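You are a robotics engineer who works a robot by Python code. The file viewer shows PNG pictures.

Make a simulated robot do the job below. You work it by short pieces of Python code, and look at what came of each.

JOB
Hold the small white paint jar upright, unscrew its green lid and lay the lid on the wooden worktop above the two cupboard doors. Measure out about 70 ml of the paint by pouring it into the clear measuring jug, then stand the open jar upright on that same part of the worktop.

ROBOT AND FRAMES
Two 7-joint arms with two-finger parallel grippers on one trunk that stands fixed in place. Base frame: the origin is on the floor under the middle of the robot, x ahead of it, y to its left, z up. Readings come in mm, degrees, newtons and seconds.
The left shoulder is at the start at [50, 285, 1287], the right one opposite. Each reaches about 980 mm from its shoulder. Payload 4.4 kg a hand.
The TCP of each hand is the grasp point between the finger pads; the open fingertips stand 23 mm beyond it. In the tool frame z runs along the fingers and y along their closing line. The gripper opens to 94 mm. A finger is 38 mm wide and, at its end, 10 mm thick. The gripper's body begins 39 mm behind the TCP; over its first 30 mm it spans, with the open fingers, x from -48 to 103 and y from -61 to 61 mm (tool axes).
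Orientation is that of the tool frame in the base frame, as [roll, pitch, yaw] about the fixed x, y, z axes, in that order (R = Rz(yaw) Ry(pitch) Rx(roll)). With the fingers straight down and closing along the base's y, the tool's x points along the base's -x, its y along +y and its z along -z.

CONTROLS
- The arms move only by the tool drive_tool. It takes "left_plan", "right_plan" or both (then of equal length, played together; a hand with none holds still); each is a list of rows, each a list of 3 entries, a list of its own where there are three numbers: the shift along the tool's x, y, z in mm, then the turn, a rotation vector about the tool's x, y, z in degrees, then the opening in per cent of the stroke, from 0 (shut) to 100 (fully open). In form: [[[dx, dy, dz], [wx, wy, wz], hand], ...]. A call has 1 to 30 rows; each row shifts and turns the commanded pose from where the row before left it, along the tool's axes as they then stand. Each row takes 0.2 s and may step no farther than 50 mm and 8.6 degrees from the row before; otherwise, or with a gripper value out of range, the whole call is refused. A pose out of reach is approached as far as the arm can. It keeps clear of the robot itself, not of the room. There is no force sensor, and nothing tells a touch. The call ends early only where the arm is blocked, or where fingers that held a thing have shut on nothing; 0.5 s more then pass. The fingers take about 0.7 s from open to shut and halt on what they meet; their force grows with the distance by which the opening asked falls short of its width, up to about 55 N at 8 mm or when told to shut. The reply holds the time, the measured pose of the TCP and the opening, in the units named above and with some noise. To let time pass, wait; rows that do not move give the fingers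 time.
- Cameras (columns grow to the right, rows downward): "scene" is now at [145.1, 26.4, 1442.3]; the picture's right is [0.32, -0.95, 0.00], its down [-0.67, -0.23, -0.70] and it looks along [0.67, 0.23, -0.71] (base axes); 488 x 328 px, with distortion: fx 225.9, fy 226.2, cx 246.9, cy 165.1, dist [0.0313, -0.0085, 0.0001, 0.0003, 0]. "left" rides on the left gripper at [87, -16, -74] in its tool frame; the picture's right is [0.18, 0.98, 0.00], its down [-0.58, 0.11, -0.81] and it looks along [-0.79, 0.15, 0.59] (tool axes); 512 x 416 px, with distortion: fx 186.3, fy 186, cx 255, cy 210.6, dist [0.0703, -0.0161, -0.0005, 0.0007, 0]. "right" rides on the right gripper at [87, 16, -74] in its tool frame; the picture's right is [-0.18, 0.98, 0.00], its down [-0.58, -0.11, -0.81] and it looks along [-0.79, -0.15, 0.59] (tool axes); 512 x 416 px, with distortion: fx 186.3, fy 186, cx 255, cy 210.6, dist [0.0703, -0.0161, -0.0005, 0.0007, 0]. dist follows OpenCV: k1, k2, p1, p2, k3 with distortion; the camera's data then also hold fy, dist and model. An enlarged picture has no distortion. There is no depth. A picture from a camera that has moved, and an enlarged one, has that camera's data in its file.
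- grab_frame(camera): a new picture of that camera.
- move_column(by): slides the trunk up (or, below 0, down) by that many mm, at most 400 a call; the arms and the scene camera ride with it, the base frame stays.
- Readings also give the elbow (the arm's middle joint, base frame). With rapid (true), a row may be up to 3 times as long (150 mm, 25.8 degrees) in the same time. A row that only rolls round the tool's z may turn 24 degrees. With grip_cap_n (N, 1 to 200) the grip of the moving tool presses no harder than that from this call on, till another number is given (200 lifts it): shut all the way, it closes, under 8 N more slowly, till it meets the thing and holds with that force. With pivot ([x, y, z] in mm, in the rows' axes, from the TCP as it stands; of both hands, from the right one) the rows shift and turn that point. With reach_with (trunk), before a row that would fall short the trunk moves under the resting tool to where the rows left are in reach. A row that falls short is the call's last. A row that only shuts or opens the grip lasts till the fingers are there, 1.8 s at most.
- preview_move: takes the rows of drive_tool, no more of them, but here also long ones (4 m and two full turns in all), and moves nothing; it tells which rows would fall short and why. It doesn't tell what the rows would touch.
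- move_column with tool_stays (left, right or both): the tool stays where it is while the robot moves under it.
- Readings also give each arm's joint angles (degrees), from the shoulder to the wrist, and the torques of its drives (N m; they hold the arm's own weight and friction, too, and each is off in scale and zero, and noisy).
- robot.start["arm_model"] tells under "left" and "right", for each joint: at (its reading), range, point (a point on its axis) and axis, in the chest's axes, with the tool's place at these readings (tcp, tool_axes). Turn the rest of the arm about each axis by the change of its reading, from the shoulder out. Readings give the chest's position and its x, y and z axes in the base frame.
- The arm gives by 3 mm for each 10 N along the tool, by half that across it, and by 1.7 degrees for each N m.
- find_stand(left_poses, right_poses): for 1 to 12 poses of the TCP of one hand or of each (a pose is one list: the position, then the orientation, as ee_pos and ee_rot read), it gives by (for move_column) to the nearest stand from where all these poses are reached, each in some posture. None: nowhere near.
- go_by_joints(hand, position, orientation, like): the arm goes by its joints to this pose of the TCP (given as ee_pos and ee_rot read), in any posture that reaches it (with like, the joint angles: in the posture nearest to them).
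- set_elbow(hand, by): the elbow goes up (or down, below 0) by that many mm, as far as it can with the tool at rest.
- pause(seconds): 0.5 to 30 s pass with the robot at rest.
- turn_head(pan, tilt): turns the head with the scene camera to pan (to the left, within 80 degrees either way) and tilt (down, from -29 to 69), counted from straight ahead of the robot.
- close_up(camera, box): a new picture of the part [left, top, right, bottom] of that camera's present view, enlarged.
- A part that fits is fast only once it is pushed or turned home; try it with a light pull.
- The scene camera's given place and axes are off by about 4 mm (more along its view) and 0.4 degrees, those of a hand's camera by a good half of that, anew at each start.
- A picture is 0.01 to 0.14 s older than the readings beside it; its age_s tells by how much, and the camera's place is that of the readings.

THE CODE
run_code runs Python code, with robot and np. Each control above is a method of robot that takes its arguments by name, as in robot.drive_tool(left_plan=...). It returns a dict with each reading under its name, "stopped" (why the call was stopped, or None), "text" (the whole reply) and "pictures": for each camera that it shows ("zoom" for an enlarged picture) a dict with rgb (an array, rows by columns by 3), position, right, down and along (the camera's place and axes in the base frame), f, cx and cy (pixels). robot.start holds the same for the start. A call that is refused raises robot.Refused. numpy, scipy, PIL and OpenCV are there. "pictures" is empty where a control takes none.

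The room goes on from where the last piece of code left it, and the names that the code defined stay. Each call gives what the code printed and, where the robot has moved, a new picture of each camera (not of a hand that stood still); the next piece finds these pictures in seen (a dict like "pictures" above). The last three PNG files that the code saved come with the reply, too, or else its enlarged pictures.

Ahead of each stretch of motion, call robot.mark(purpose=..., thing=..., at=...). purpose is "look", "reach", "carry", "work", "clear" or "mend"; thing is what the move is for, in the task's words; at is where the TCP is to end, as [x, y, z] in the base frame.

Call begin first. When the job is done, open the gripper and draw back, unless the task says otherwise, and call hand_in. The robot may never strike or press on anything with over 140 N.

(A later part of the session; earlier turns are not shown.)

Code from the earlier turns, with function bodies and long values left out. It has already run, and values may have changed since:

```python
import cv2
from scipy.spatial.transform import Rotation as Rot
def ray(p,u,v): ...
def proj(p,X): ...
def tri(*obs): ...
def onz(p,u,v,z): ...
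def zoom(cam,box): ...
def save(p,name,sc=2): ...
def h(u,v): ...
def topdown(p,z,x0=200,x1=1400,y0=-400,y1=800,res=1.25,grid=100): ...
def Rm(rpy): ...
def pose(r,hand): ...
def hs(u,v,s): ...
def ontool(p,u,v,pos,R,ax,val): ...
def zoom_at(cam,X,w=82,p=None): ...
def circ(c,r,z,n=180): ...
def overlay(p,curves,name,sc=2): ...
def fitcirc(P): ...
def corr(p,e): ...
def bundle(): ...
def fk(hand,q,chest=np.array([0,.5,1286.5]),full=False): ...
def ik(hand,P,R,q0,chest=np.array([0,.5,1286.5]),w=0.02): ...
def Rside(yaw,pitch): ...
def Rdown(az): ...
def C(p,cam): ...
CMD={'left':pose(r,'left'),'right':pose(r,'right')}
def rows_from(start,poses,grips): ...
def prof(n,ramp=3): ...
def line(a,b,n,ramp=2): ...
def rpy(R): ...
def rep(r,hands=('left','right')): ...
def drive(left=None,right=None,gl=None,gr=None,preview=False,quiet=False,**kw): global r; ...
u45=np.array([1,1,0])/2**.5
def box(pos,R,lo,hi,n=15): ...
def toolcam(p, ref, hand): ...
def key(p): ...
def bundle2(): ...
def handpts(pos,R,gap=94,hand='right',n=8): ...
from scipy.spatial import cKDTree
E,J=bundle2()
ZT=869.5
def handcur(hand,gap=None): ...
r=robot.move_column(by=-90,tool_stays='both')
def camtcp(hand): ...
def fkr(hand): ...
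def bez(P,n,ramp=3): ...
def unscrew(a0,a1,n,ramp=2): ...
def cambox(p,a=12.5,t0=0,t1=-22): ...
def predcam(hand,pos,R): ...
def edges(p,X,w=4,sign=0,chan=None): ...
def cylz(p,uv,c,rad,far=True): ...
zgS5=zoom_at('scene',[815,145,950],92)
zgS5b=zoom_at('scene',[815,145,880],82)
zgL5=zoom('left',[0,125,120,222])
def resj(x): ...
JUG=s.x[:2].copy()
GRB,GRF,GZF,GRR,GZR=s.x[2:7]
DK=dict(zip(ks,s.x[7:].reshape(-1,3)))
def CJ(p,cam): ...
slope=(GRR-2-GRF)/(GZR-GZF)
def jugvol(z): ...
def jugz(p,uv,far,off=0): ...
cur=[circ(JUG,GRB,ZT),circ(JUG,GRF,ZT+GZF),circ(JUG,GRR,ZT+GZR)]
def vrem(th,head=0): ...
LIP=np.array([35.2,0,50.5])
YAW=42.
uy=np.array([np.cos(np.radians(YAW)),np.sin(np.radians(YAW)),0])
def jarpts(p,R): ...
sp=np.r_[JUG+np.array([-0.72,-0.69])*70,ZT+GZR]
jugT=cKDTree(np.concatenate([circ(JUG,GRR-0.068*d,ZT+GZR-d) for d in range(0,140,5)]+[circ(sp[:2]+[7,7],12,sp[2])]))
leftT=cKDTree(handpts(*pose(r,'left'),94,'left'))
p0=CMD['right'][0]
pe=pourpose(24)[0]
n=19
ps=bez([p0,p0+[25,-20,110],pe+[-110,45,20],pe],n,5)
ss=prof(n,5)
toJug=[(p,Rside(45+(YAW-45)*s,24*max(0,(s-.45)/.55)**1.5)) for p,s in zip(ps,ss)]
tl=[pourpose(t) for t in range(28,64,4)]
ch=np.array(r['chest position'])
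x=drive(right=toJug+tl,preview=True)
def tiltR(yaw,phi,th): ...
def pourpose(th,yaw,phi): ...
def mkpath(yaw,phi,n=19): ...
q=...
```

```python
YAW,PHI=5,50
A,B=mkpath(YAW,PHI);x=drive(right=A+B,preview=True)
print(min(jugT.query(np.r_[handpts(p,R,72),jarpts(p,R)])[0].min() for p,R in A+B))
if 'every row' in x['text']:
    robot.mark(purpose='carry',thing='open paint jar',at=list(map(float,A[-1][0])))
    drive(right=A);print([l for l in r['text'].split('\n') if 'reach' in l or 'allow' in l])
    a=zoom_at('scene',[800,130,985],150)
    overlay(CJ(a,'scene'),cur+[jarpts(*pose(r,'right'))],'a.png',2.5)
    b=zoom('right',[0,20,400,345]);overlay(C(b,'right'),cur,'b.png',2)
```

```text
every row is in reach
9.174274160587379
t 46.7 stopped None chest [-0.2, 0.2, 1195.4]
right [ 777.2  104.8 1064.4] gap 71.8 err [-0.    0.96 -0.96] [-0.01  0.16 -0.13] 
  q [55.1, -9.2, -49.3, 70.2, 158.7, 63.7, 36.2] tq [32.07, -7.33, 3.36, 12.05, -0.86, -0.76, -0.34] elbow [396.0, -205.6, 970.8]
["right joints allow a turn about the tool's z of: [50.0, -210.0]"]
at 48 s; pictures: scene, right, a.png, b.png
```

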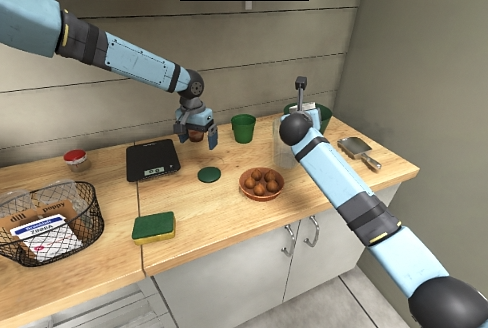

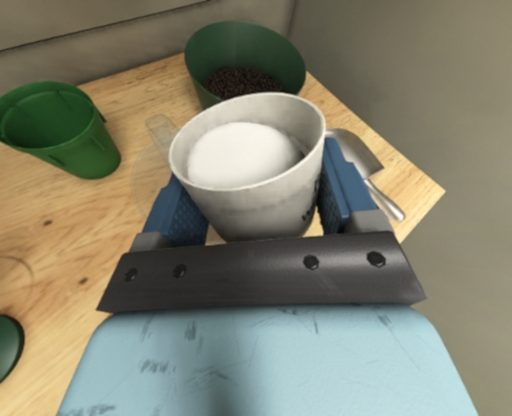

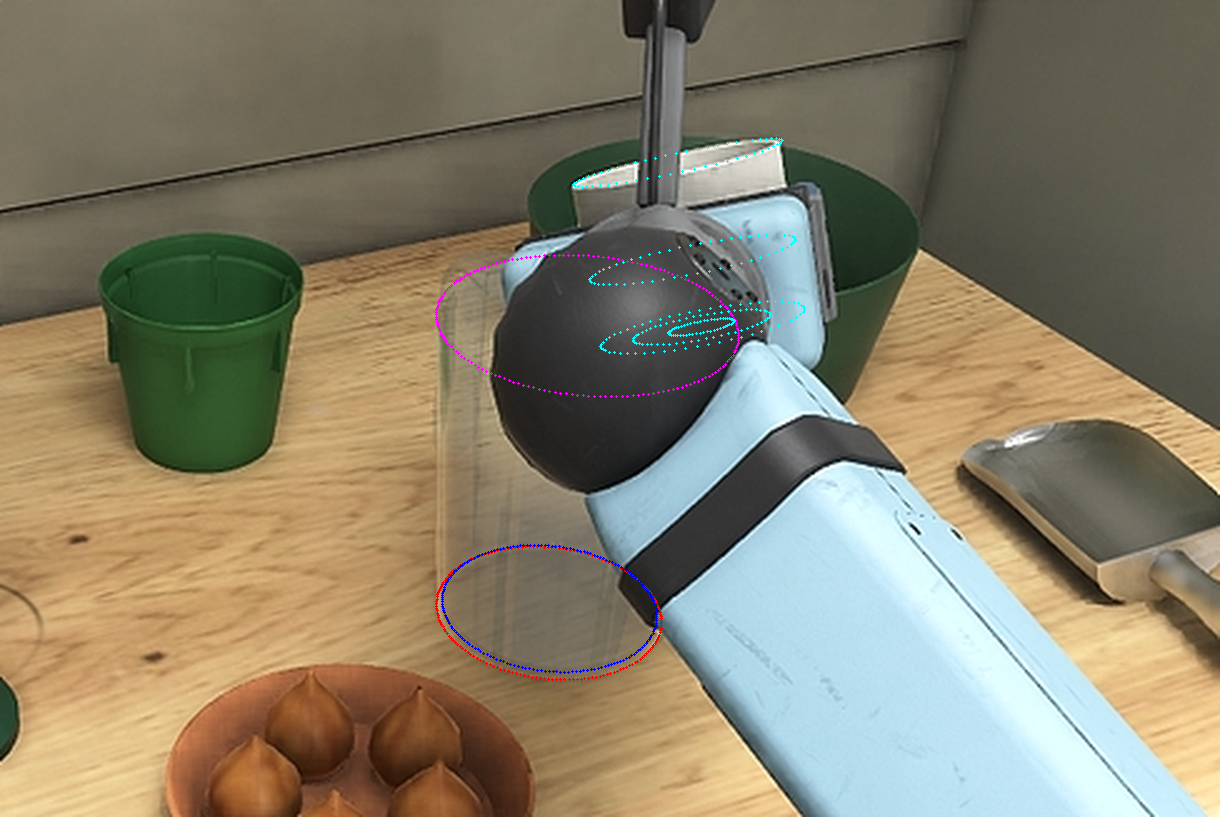

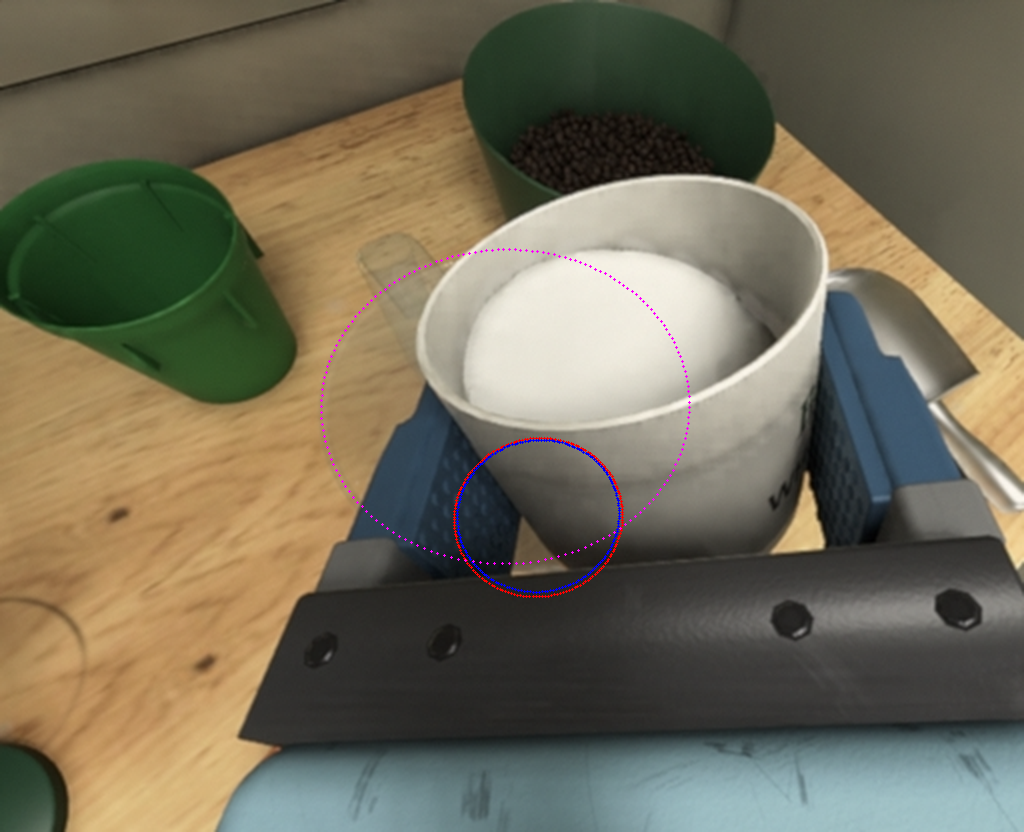

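```python
zgL6=zoom('left',[0,125,120,222])
def pp(t): return pourpose(t,YAW,PHI)
def tiltnow(): return np.degrees(np.arccos(pose(r,'right')[1][2,0]))
robot.mark(purpose='work',thing='paint into the measuring jug',at=list(map(float,pp(56)[0])))
drive(right=[pp(t) for t in (26,29,32,34.5,36.5,38,39,40,41)]);print(tiltnow())
a=zoom('left',[0,125,220,304]);b=zoom('right',[90,50,340,253]);c=zoom('scene',[240,100,350,174])
save(a,'a.png');save(b,'b.png');save(c,'c.png')
```

```text
t 51.4 stopped None chest [0.5, 0.4, 1196.9]
right [ 777.3  103.2 1071.8] gap 71.8 err [ 0.97  0.6  -0.93] [-0.09  0.22 -0.05] 
  q [56.0, -13.8, -43.1, 67.4, 161.3, 73.0, 15.9] tq [32.33, -8.21, 1.78, 12.15, -0.82, -0.8, -0.3] elbow [393.3, -171.3, 984.3]
41.2
at 53 s; pictures: scene, right, a.png, b.png, c.png
```

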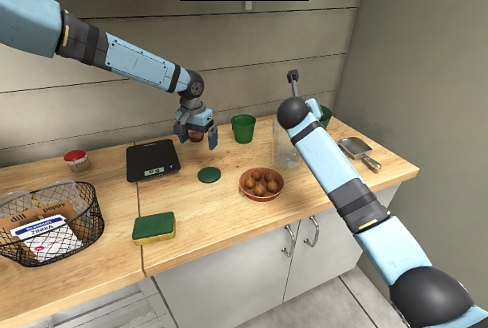

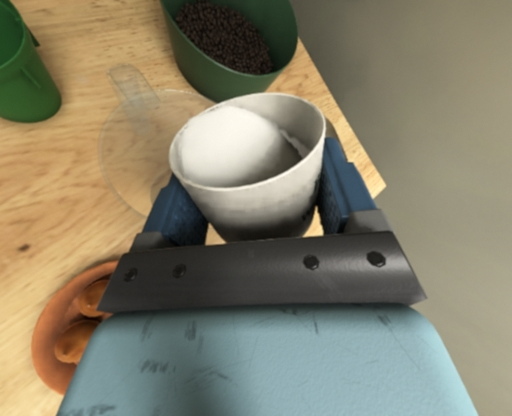

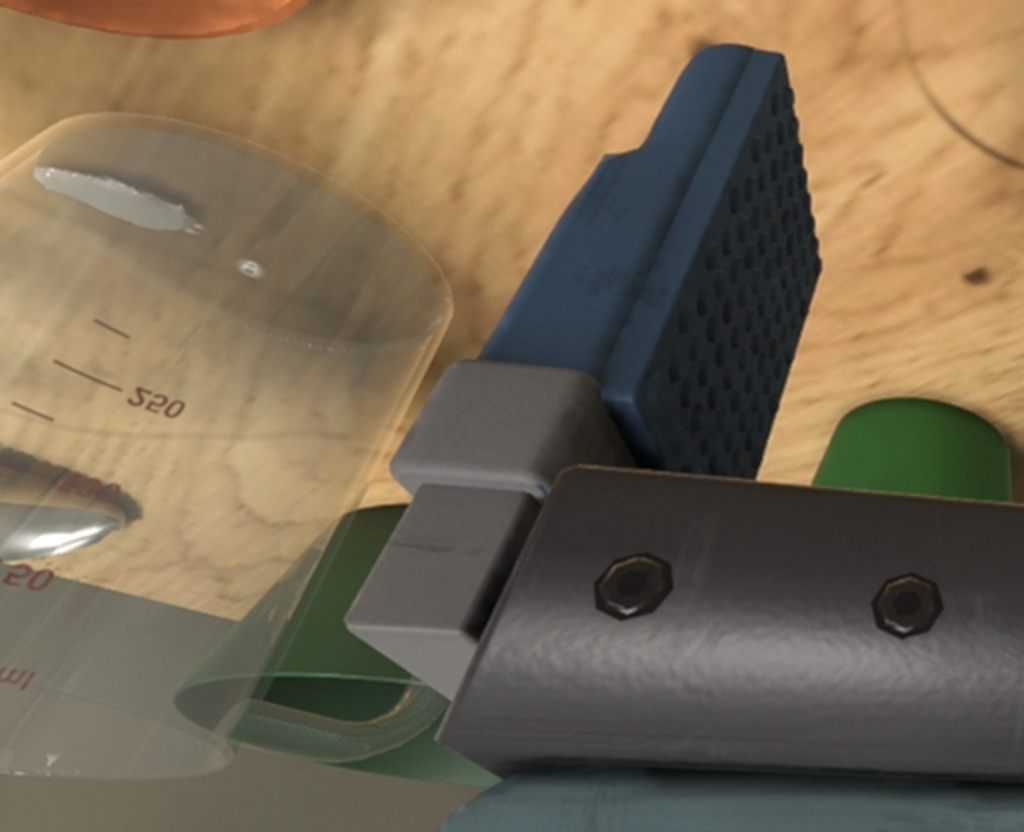

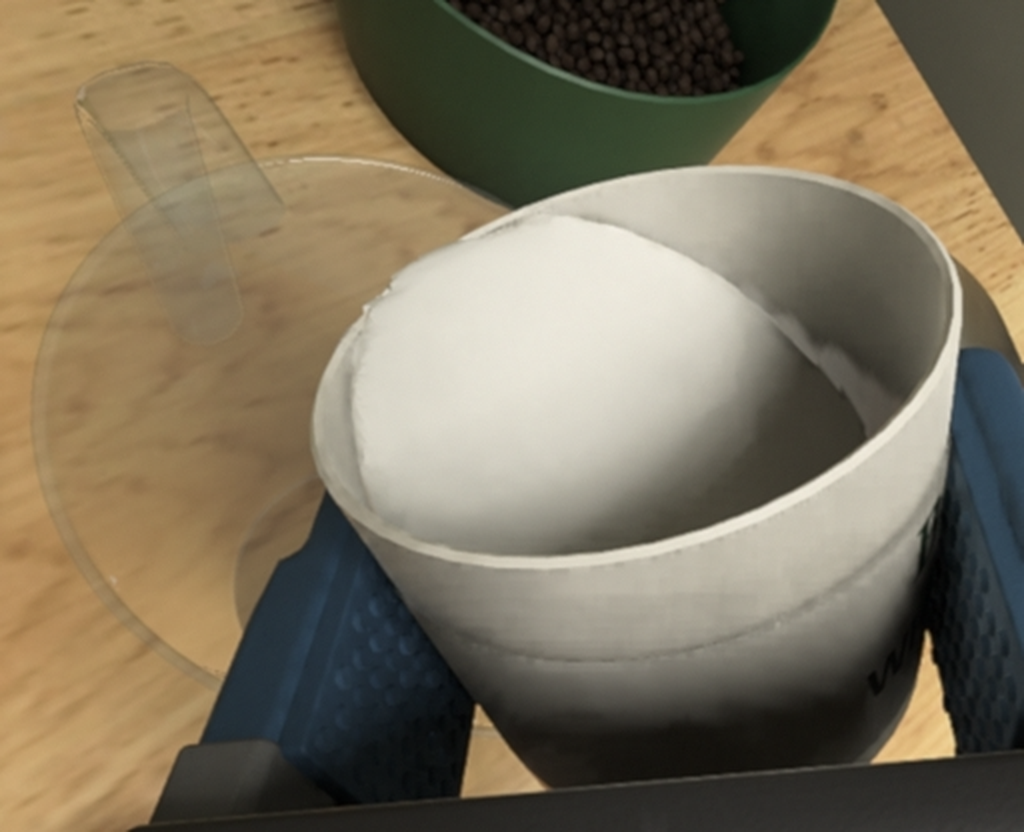

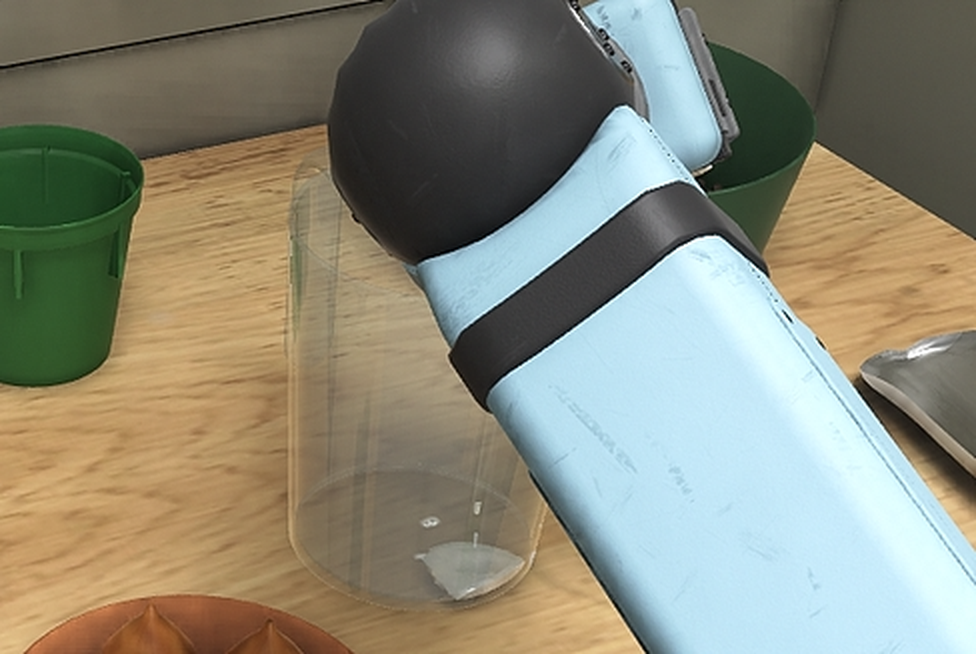

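```python
up_=np.array([np.cos(np.radians(YAW+PHI)),np.sin(np.radians(YAW+PHI)),0])
def pp(t,f=22):
    p,R=pourpose(t,YAW,PHI);return (p+f*up_,R)
pl=[pp(t,f) for t,f in ((42,5),(43.5,12),(45.5,18),(48,22),(50,22),(52,22))]
drive(right=pl);print(tiltnow())
a=zoom('left',[0,125,220,304]);b=zoom('right',[90,50,340,253]);c=zoom('scene',[240,100,350,174])
print([l for l in r['text'].split('\n') if 'reach' in l])
save(a,'a.png');save(b,'b.png');save(c,'c.png')
```

```text
t 57.3 stopped None chest [0.5, 0.5, 1196.9]
right [ 791.   121.2 1074.8] gap 71.8 err [ 1.07 -0.81 -0.44] [ 0.09  0.13 -0.08] 
  q [61.4, -18.1, -42.7, 57.4, 163.3, 76.9, 9.1] tq [32.91, -7.86, 1.48, 12.21, -0.8, -0.63, -0.29] elbow [407.3, -142.2, 1024.1]
52.0
[]
at 59 s; pictures: scene, right, a.png, b.png, c.png
```

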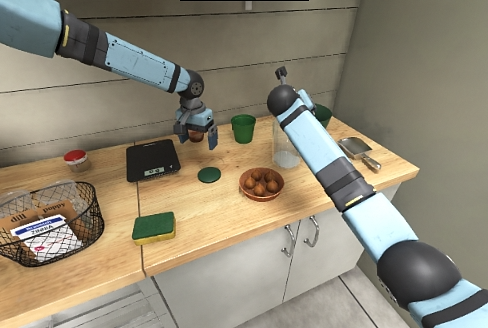

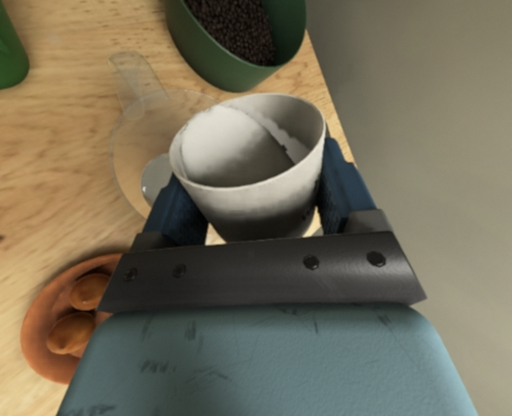

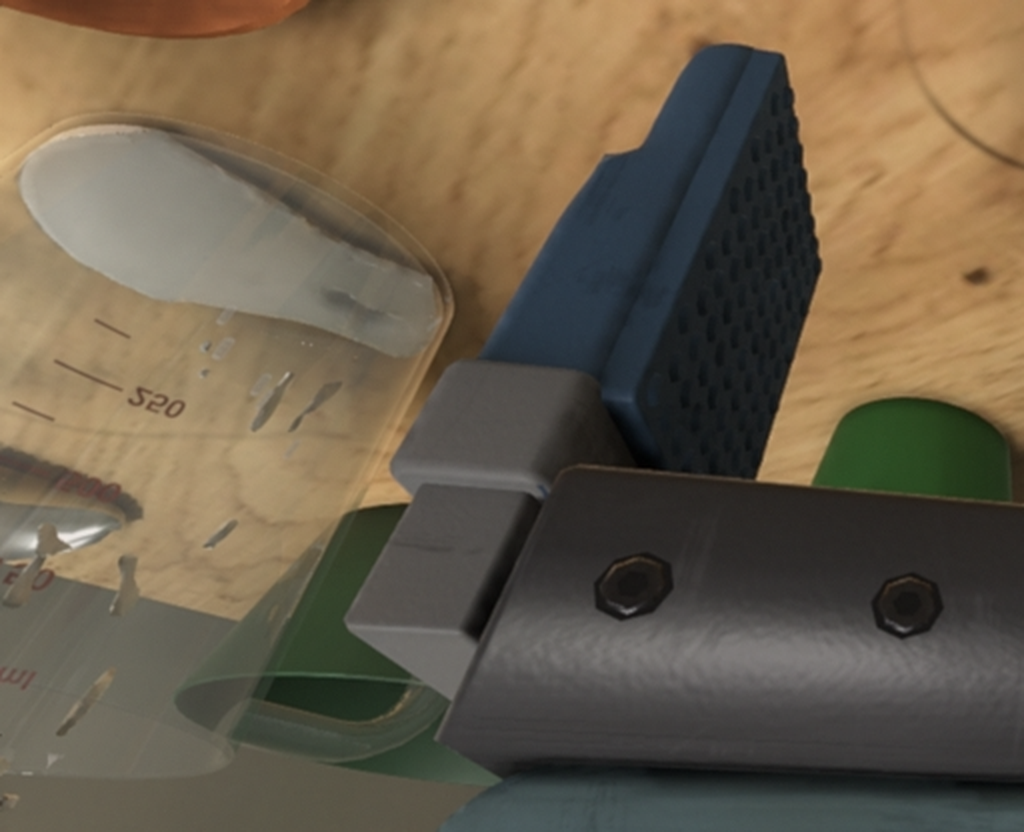

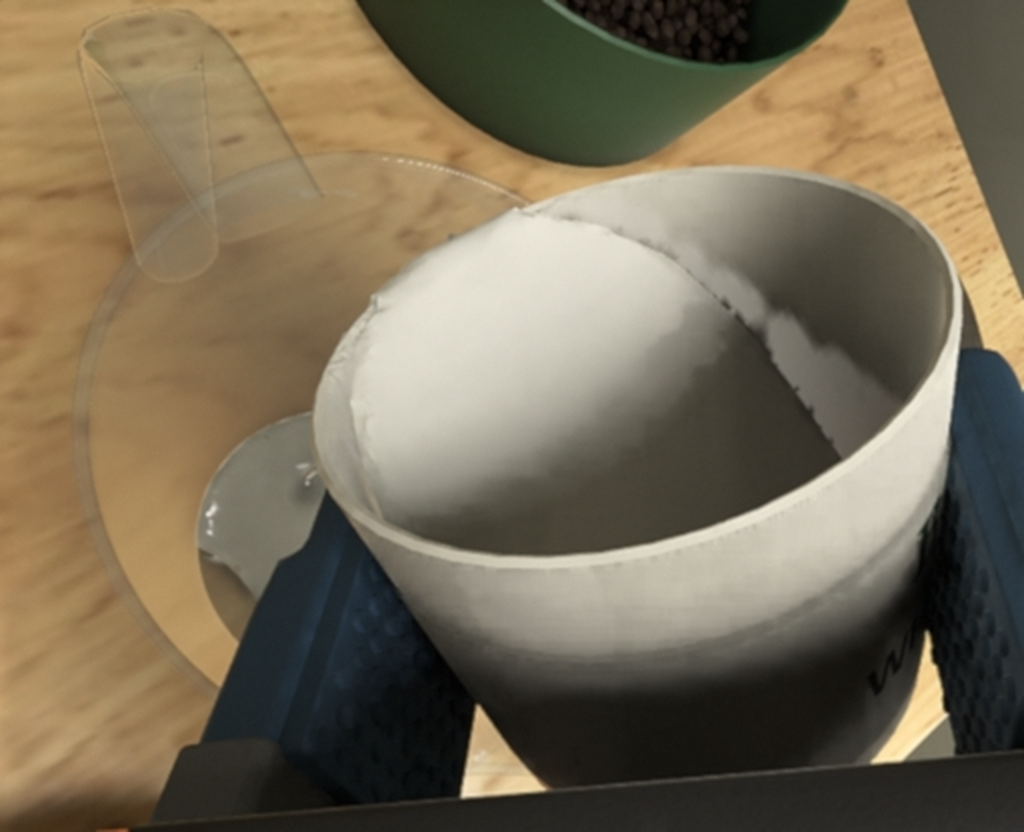

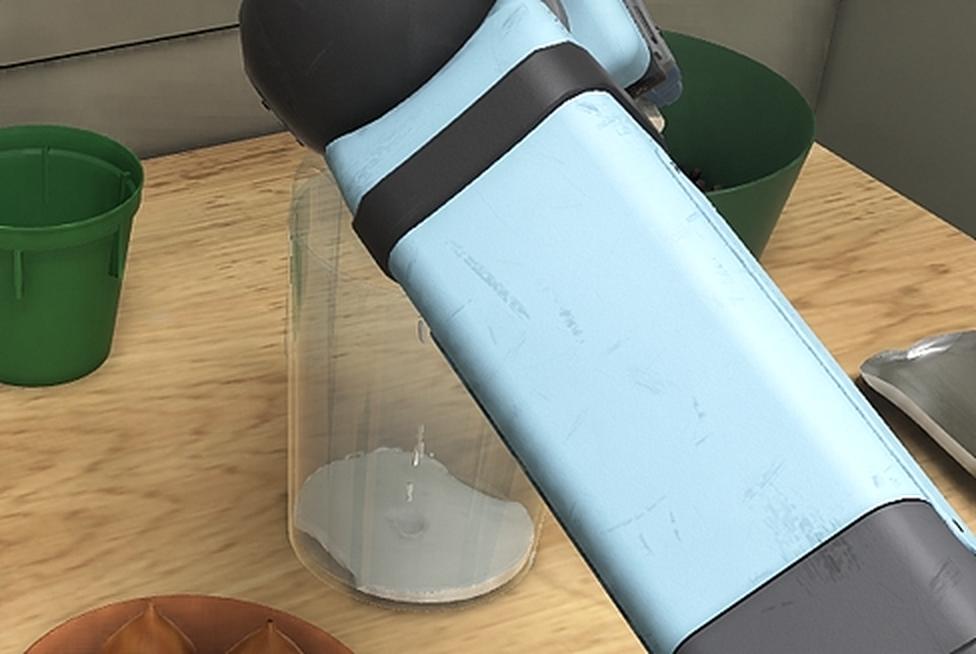

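```python
from scipy.optimize import brentq
def ring(v,n=240):
    z=brentq(lambda z:jugvol(z)-v,ZT,ZT+100);return circ(JUG,GRF+slope*(z-ZT-GZF),z,n)
def looklevel():
    global la,lb,lc
    la=zoom('left',[0,125,120,222]);lb=zoom('right',[90,50,340,253]);lc=zoom('scene',[245,130,327,185])
    overlay(corr(la,E['left']+np.r_[DK[key(zgL5)],0,0,0]),[ring(0,90),ring(35,90),ring(70,90)],'a.png')
    save(lb,'b.png',1.5)
    overlay(corr(lc,E['scene']+np.r_[DK[key(zgS5)],0,0,0]),[ring(0,60),ring(35,60),ring(70,60)],'c.png',2.5)
r=robot.pause(seconds=5);print(r['t'],tiltnow())
looklevel()
print(la['position'],zgL5['position'],zgL6['position'])
```

```text
66.7 52.0
[ 572.   382.7 1074.2] [ 574.1  383.3 1073.9] [ 572.1  382.7 1074.1]
at 68 s; pictures: scene, a.png, b.png, c.png
```

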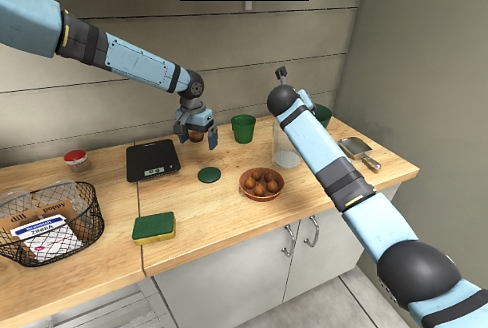

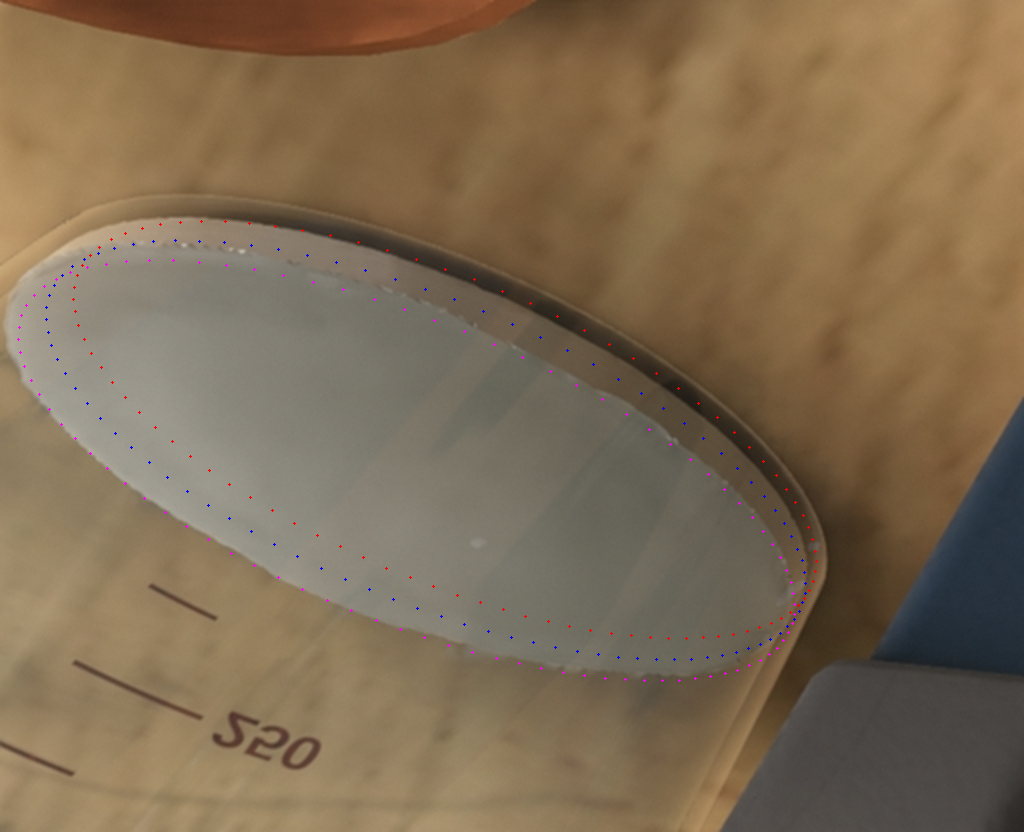

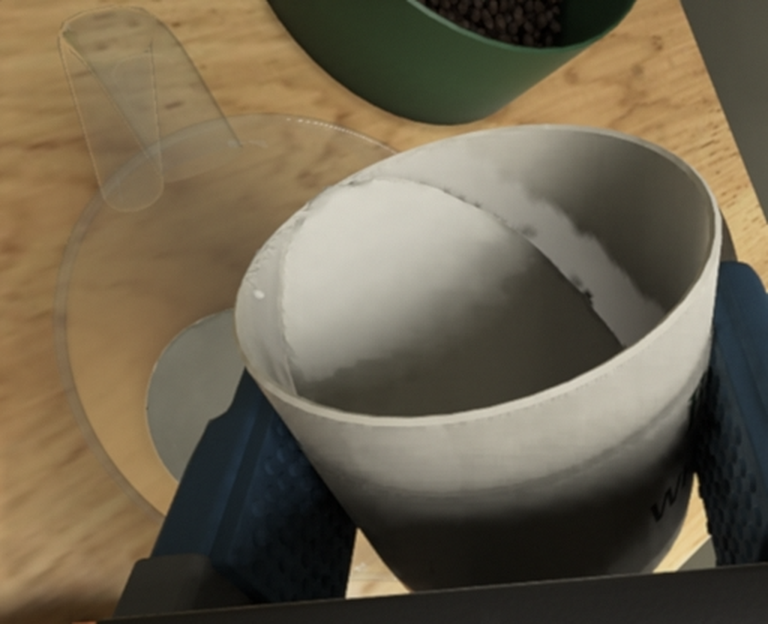

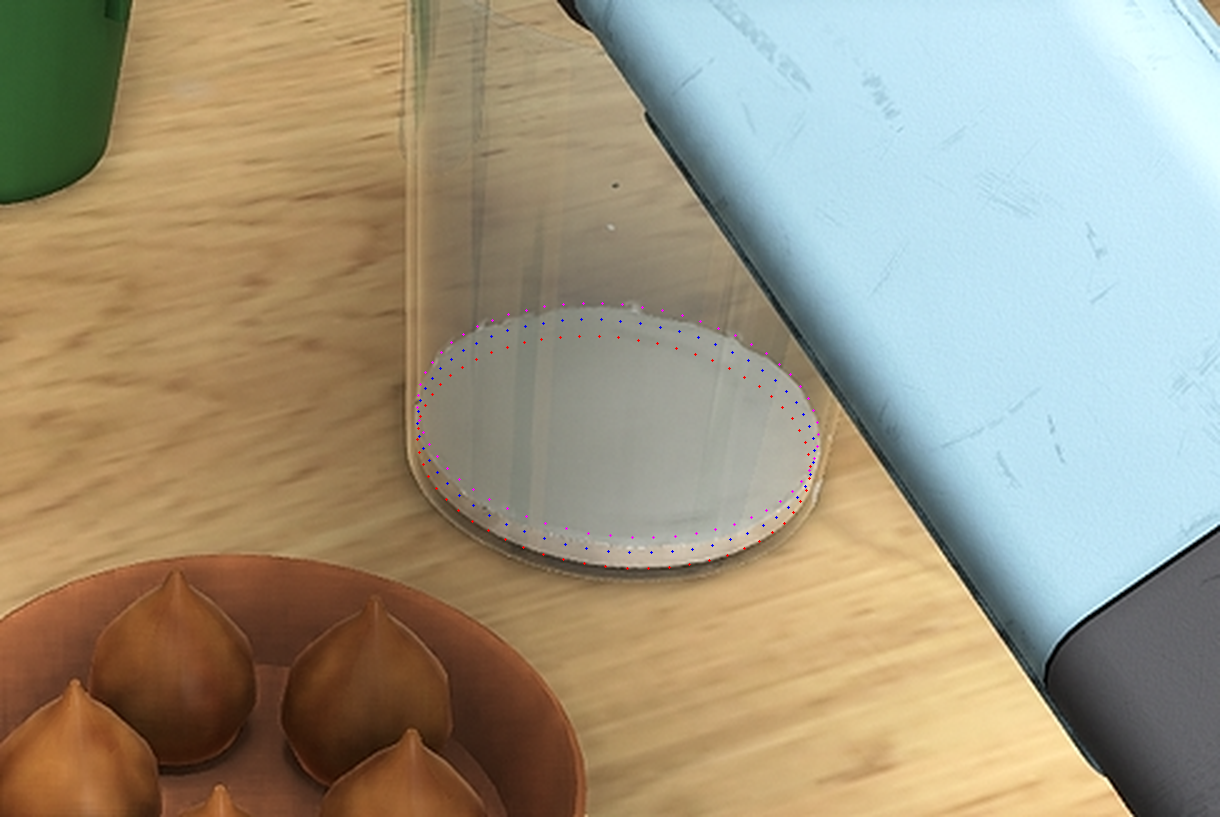

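```python
def markshift(p):
    def cen(q):
        g=np.array(q['rgb'],float)[:,:,1];bg=cv2.medianBlur(g.astype(np.uint8),15).astype(float)
        return np.clip((bg-g)/bg-0.08,0,1)[275:395,25:175].astype(np.float32)
    return np.array(cv2.phaseCorrelate(cen(zgL5),cen(p))[0])
def regL(p):
    q=CJ(zgL5,'left');s=markshift(p);q['rgb']=p['rgb'];q['cx']+=s[0];q['cy']+=s[1];return q,s
def farlevel(q,v0,span=50,w=6):
    X=ring(v0);d=X[:,:2]-JUG;vd=JUG-q['position'][:2];ang=np.degrees(np.arctan2(vd[0]*d[:,1]-vd[1]*d[:,0],d@vd));o=np.argsort(ang);o=o[np.abs(ang[o])<span]
    e=edges(q,X[o],w,0,chan=[1,0,-1]);v=np.array([jugvol(jugz(q,uv,True)) for uv in e]);return np.median(v),np.percentile(v,[15,85])
q,sft=regL(la);print(sft,farlevel(q,58))
print('near',[round(jugvol(jugz(q,h(*uv),False))) for uv in [(243,251),(330,275),(400,294),(470,324),(515,347),(620,400),(675,441)]])
print('near foot',[round(jugvol(jugz(q,h(*uv),False))) for uv in [(200,217),(330,237),(470,287),(600,353)]])
qs=corr(lc,E['scene']+np.r_[DK[key(zgS5)],0,0,0]);print('scene',farlevel(qs,58,w=3))
```

```text
[-1.11  3.31] (np.float64(50.25025999757894), array([47.98, 53.35]))
near [40, 46, 42, 46, 49, 42, 45]
near foot [-8, -6, 0, 2]
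scene (np.float64(58.83567065647223), array([56.2 , 63.91]))
at 68 s; pictures: none, as the robot has not moved
```

```python
def regS(p,ref=None):
    # register by worktop texture against the empty-jug picture
    ref=CJ(zgS5b,'scene');q=corr(p,E['scene']+np.r_[DK[key(zgS5)],0,0,0])
    H,W=p['rgb'].shape[:2];U,V=np.meshgrid(np.arange(W),np.arange(H))
    d=((U-q['cx'])/q['f'])[...,None]*q['right']+((V-q['cy'])/q['f'])[...,None]*q['down']+q['along']
    X=q['position']+d*((ZT-q['position'][2])/d[...,2:]);uv=proj(ref,X.reshape(-1,3)).reshape(H,W,2).astype(np.float32)
    w=cv2.remap(np.array(ref['rgb']).astype(np.uint8),uv[...,0],uv[...,1],cv2.INTER_CUBIC)
    c=proj(q,np.r_[JUG,ZT])[0].astype(int);sl=(slice(c[1]-70,c[1]+30),slice(max(c[0]-225,0),c[0]-95))
    f=lambda a:(lambda g:g/cv2.GaussianBlur(g,(0,0),6)-1)(np.array(a,np.float32).mean(2))[sl].copy()
    s=np.array(cv2.phaseCorrelate(f(w),f(p['rgb']),cv2.createHanningWindow(f(w).shape[::-1],cv2.CV_32F))[0]);q['cx']+=s[0];q['cy']+=s[1];return q,s,w
la=zoom('left',[0,125,120,222]);lc=zoom('scene',[245,130,327,185])
q,sft=regL(la);print(sft,farlevel(q,55))
qs,s2,w=regS(lc);print(s2,farlevel(qs,55,w=3))
overlay(q,[ring(0,90),ring(50,90),ring(70,90),circ(JUG,GRF+slope*17.2+2.2,ZT+19.6,90)],'a.png')
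def crop(q,rgb,c,wd=100,ht=70):
    q=dict(q);q['rgb']=np.array(rgb)[c[1]-ht:c[1]+ht,c[0]-wd:c[0]+wd];q['cx']-=c[0]-wd;q['cy']-=c[1]-ht;return q
c_=proj(qs,np.r_[JUG,ZT+4])[0].astype(int)
overlay(crop(qs,lc['rgb'],c_),[ring(0,90),ring(50,90),ring(70,90)],'b.png',5)
overlay(crop(qs,w,c_),[ring(0,90),circ(JUG,GRB,ZT,90)],'c.png',5)
```

```text
[-1.11  3.3 ] (np.float64(54.74402653417287), array([52.76, 55.92]))
[0.59 0.06] (np.float64(62.47352649868586), array([60.37, 65.07]))
at 72 s; pictures: a.png, b.png, c.png
```

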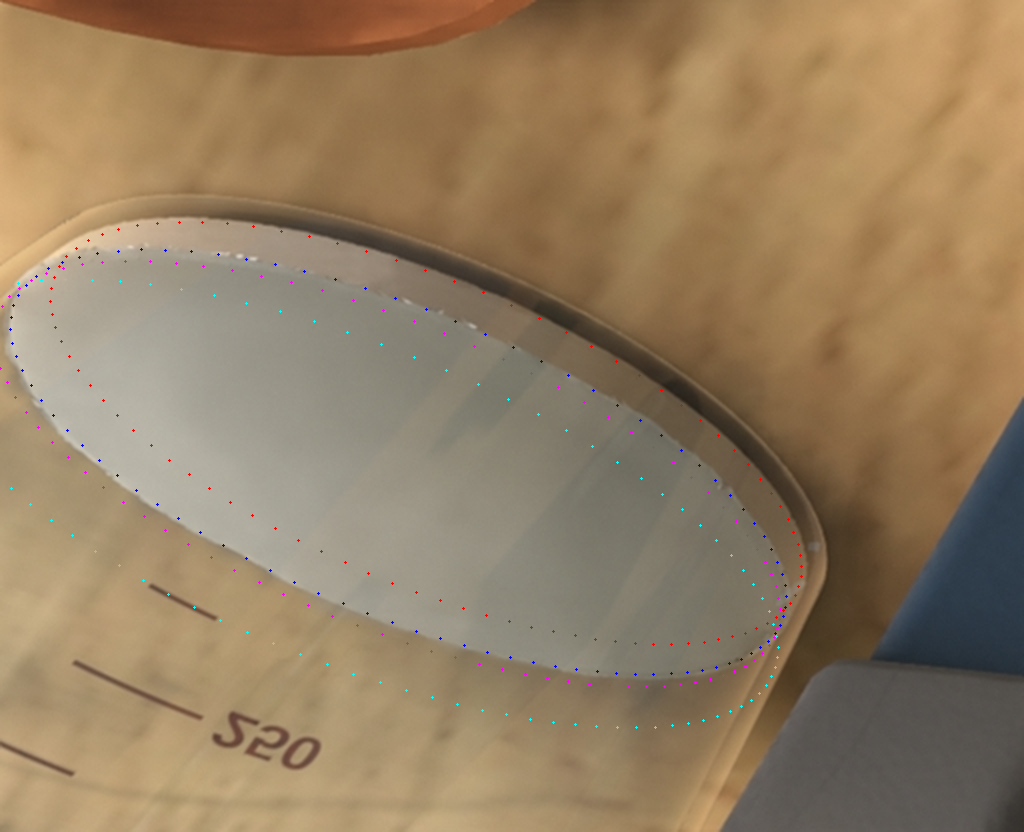

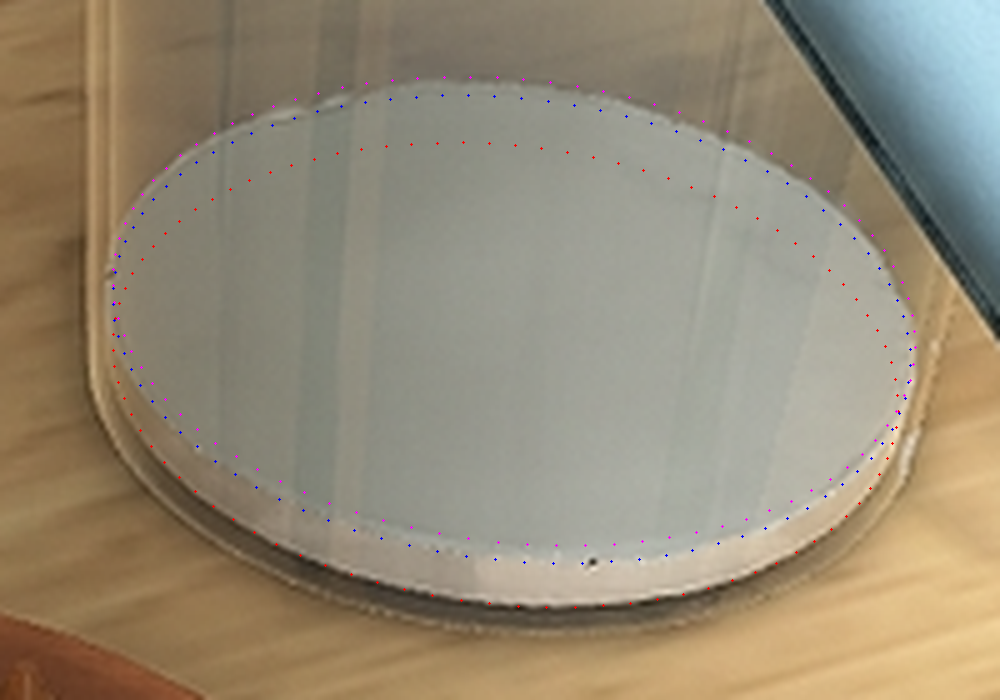

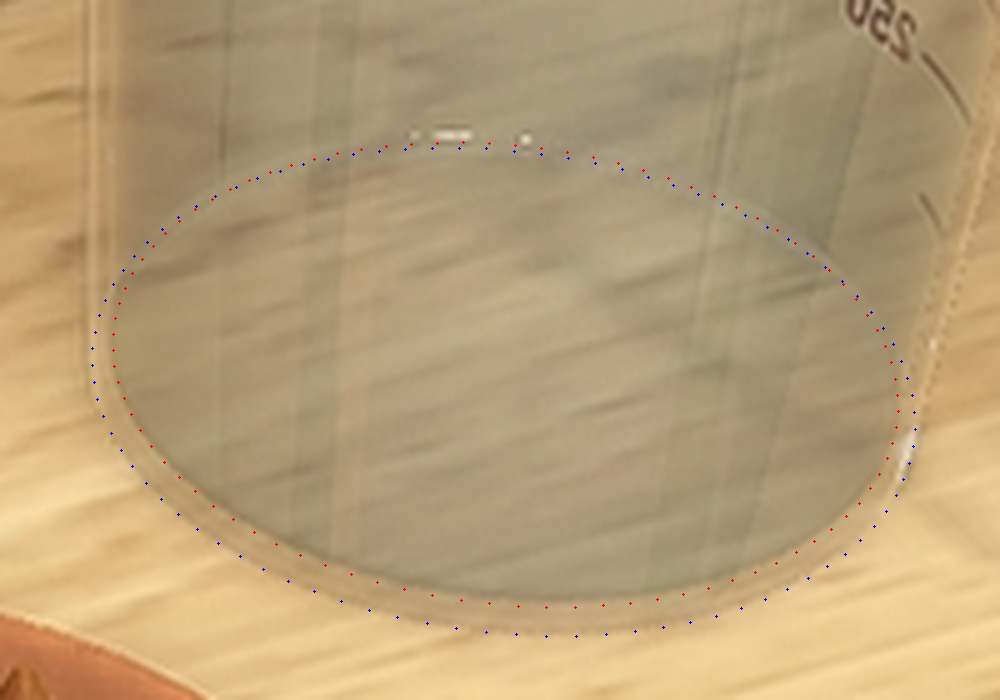

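```python
def levL(v0):
    global la
    la=zoom('left',[0,125,120,222]);q,_=regL(la);return farlevel(q,v0,span=65)
print(levL(56))
drive(right=[pp(t,24) for t in (53.5,55.5,57)]);print(tiltnow())
v=57
for i in range(10):
    r=robot.pause(seconds=1);v,pc=levL(v+1);print(r['t'],round(v,1),pc)
    if v>=67.5: break
if v>=67.5:
    drive(right=[pp(t,f) for t,f in ((54,24),(50,24),(46,23),(42,22),(39,21),(38,20))])
    r=robot.pause(seconds=2);print(levL(70))
q,_=regL(la);overlay(q,[ring(0,90),ring(50,90),ring(70,90)],'a.png')
lb=zoom('right',[90,50,340,253]);lc=zoom('scene',[245,130,327,185]);save(lb,'b.png',1.5);save(lc,'c.png')
```

```text
(np.float64(55.41695469773935), array([53.22, 58.1 ]))
t 75.8 stopped None chest [0.5, 0.5, 1196.9]
right [ 791.6  125.  1074.3] gap 71.6 err [-0.32  0.15 -1.45] [ 0.1   0.14 -0.09] 
  q [63.1, -19.4, -42.6, 54.1, 164.0, 79.1, 5.9] tq [33.25, -8.06, 1.29, 11.72, -0.75, -0.58, -0.35] elbow [405.7, -132.8, 1032.3]
57.00000000000001
77.0 65.0 [63.11 67.4 ]
78.7 67.3 [65.26 69.22]
80.3 68.3 [66.24 69.57]
t 82.5 stopped None chest [0.4, 0.4, 1196.9]
right [ 787.4  119.1 1071.7] gap 71.5 err [-0.35  0.2  -0.02] [ 0.04  0.05 -0.02] 
  q [56.2, -16.5, -41.3, 63.3, 158.2, 68.6, 18.7] tq [32.2, -8.34, 1.14, 12.38, -0.77, -0.8, -0.29] elbow [388.6, -152.2, 988.8]
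(np.float64(74.40776497629528), array([73.51, 76.23]))
at 86 s; pictures: scene, right, a.png, b.png, c.png
```

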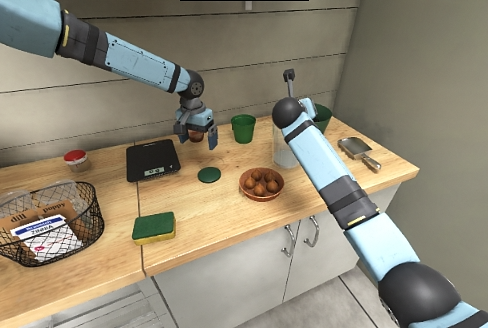

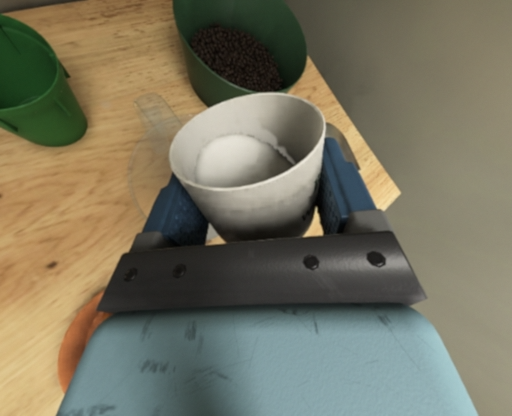

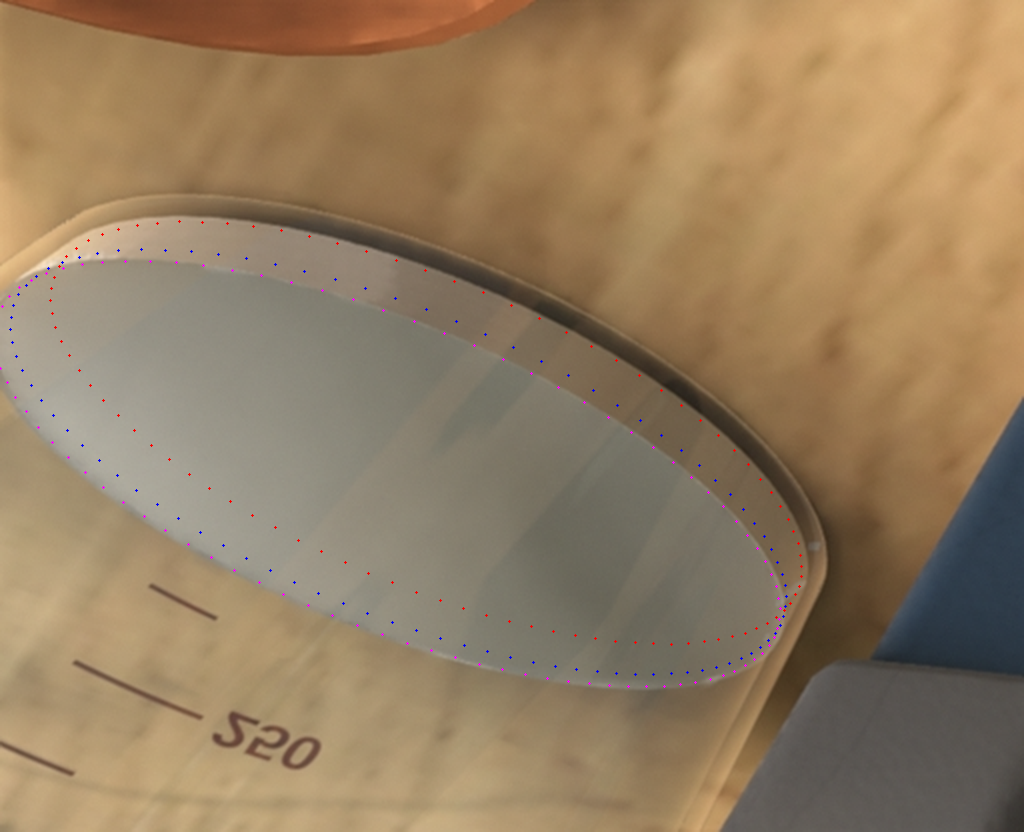

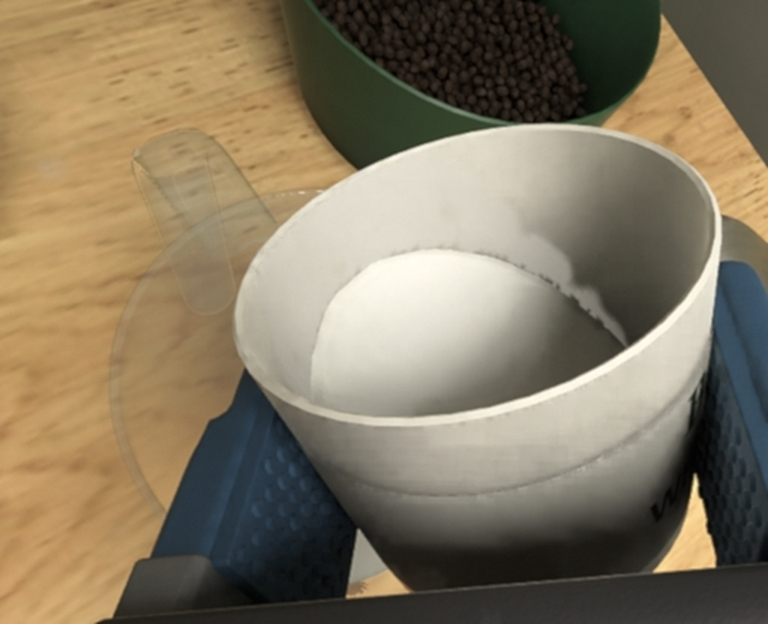

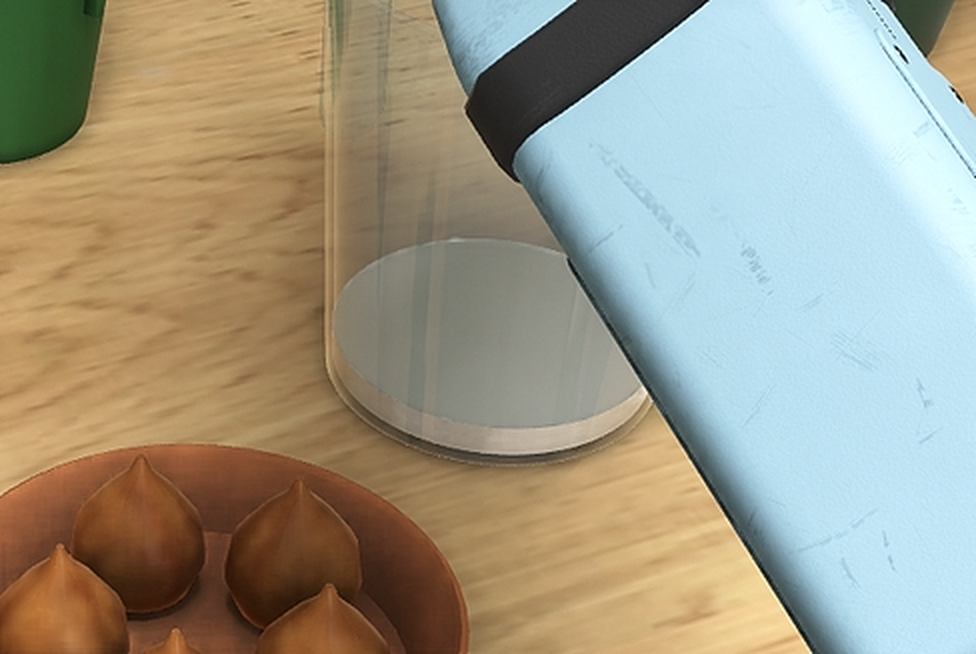

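```python
EDGE=650.5
def atedge(din,dl): 
    s_=EDGE+din*2**.5;return np.array([(s_+dl)/2,(s_-dl)/2])
SET=np.r_[atedge(38.5,255),ZT+25.3]
pre=SET+[0,0,32]-4*u45
p0=CMD['right'][0];n=20
ps=bez([p0,p0+[-130,30,15],pre+[20,-20,110],pre],n,5);ss=prof(n,5)
back=[(p,tiltR(YAW+(45-YAW)*s,PHI,38*max(0,1-(i+1)/11)**1.3)) for i,(p,s) in enumerate(zip(ps,ss))]
cl=min(jugT.query(np.r_[handpts(p,R,72),jarpts(p,R)])[0].min() for p,R in back);print(SET,cl,min(leftT.query(np.r_[handpts(p,R,72),jarpts(p,R)])[0].min() for p,R in back))
x=drive(right=back+[(SET,Rside(45,0))],preview=True)
if 'every row' in x['text'] and cl>8:
    robot.mark(purpose='carry',thing='open paint jar',at=list(map(float,SET)))
    drive(right=back)
    print(pose(r,'right')[0],camtcp('right'),fkr('right'))
    el=np.array([np.r_[atedge(0,d),ZT] for d in np.arange(-30,700,6)])
    a=zoom_at('scene',SET+[0,0,20],120);b=robot.grab_frame(camera='right')['pictures']['right']
    overlay(C(a,'scene'),[el,jarpts(*pose(r,'right'))[[*range(60),*range(240,300)]]]+handcur('right'),'a.png',2.5);overlay(C(b,'right'),[el],'b.png',2.5)
    zjarR2=zoom('right',[150,60,350,223]);save(zjarR2,'c.png')
```

```text
[479.97 224.97 894.8 ] 20.661273005643157 122.11848880112397
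every row is in reach
t 94.0 stopped None chest [0.5, 0.4, 1196.4]
right [477.6 221.3 927.4] gap 71.5 err [ 0.45 -0.85  0.6 ] [-0.25  0.17 -0.2 ] 
  q [22.7, -2.6, -63.8, 97.7, 146.8, 30.7, 49.3] tq [18.88, -11.76, 1.42, 13.74, -0.39, -0.76, -0.35] elbow [220.6, -248.7, 812.8]
[477.6 221.3 927.4] [478.18 221.52 925.21] [478.29 222.94 925.19]
at 95 s; pictures: scene, right, a.png, b.png, c.png
```

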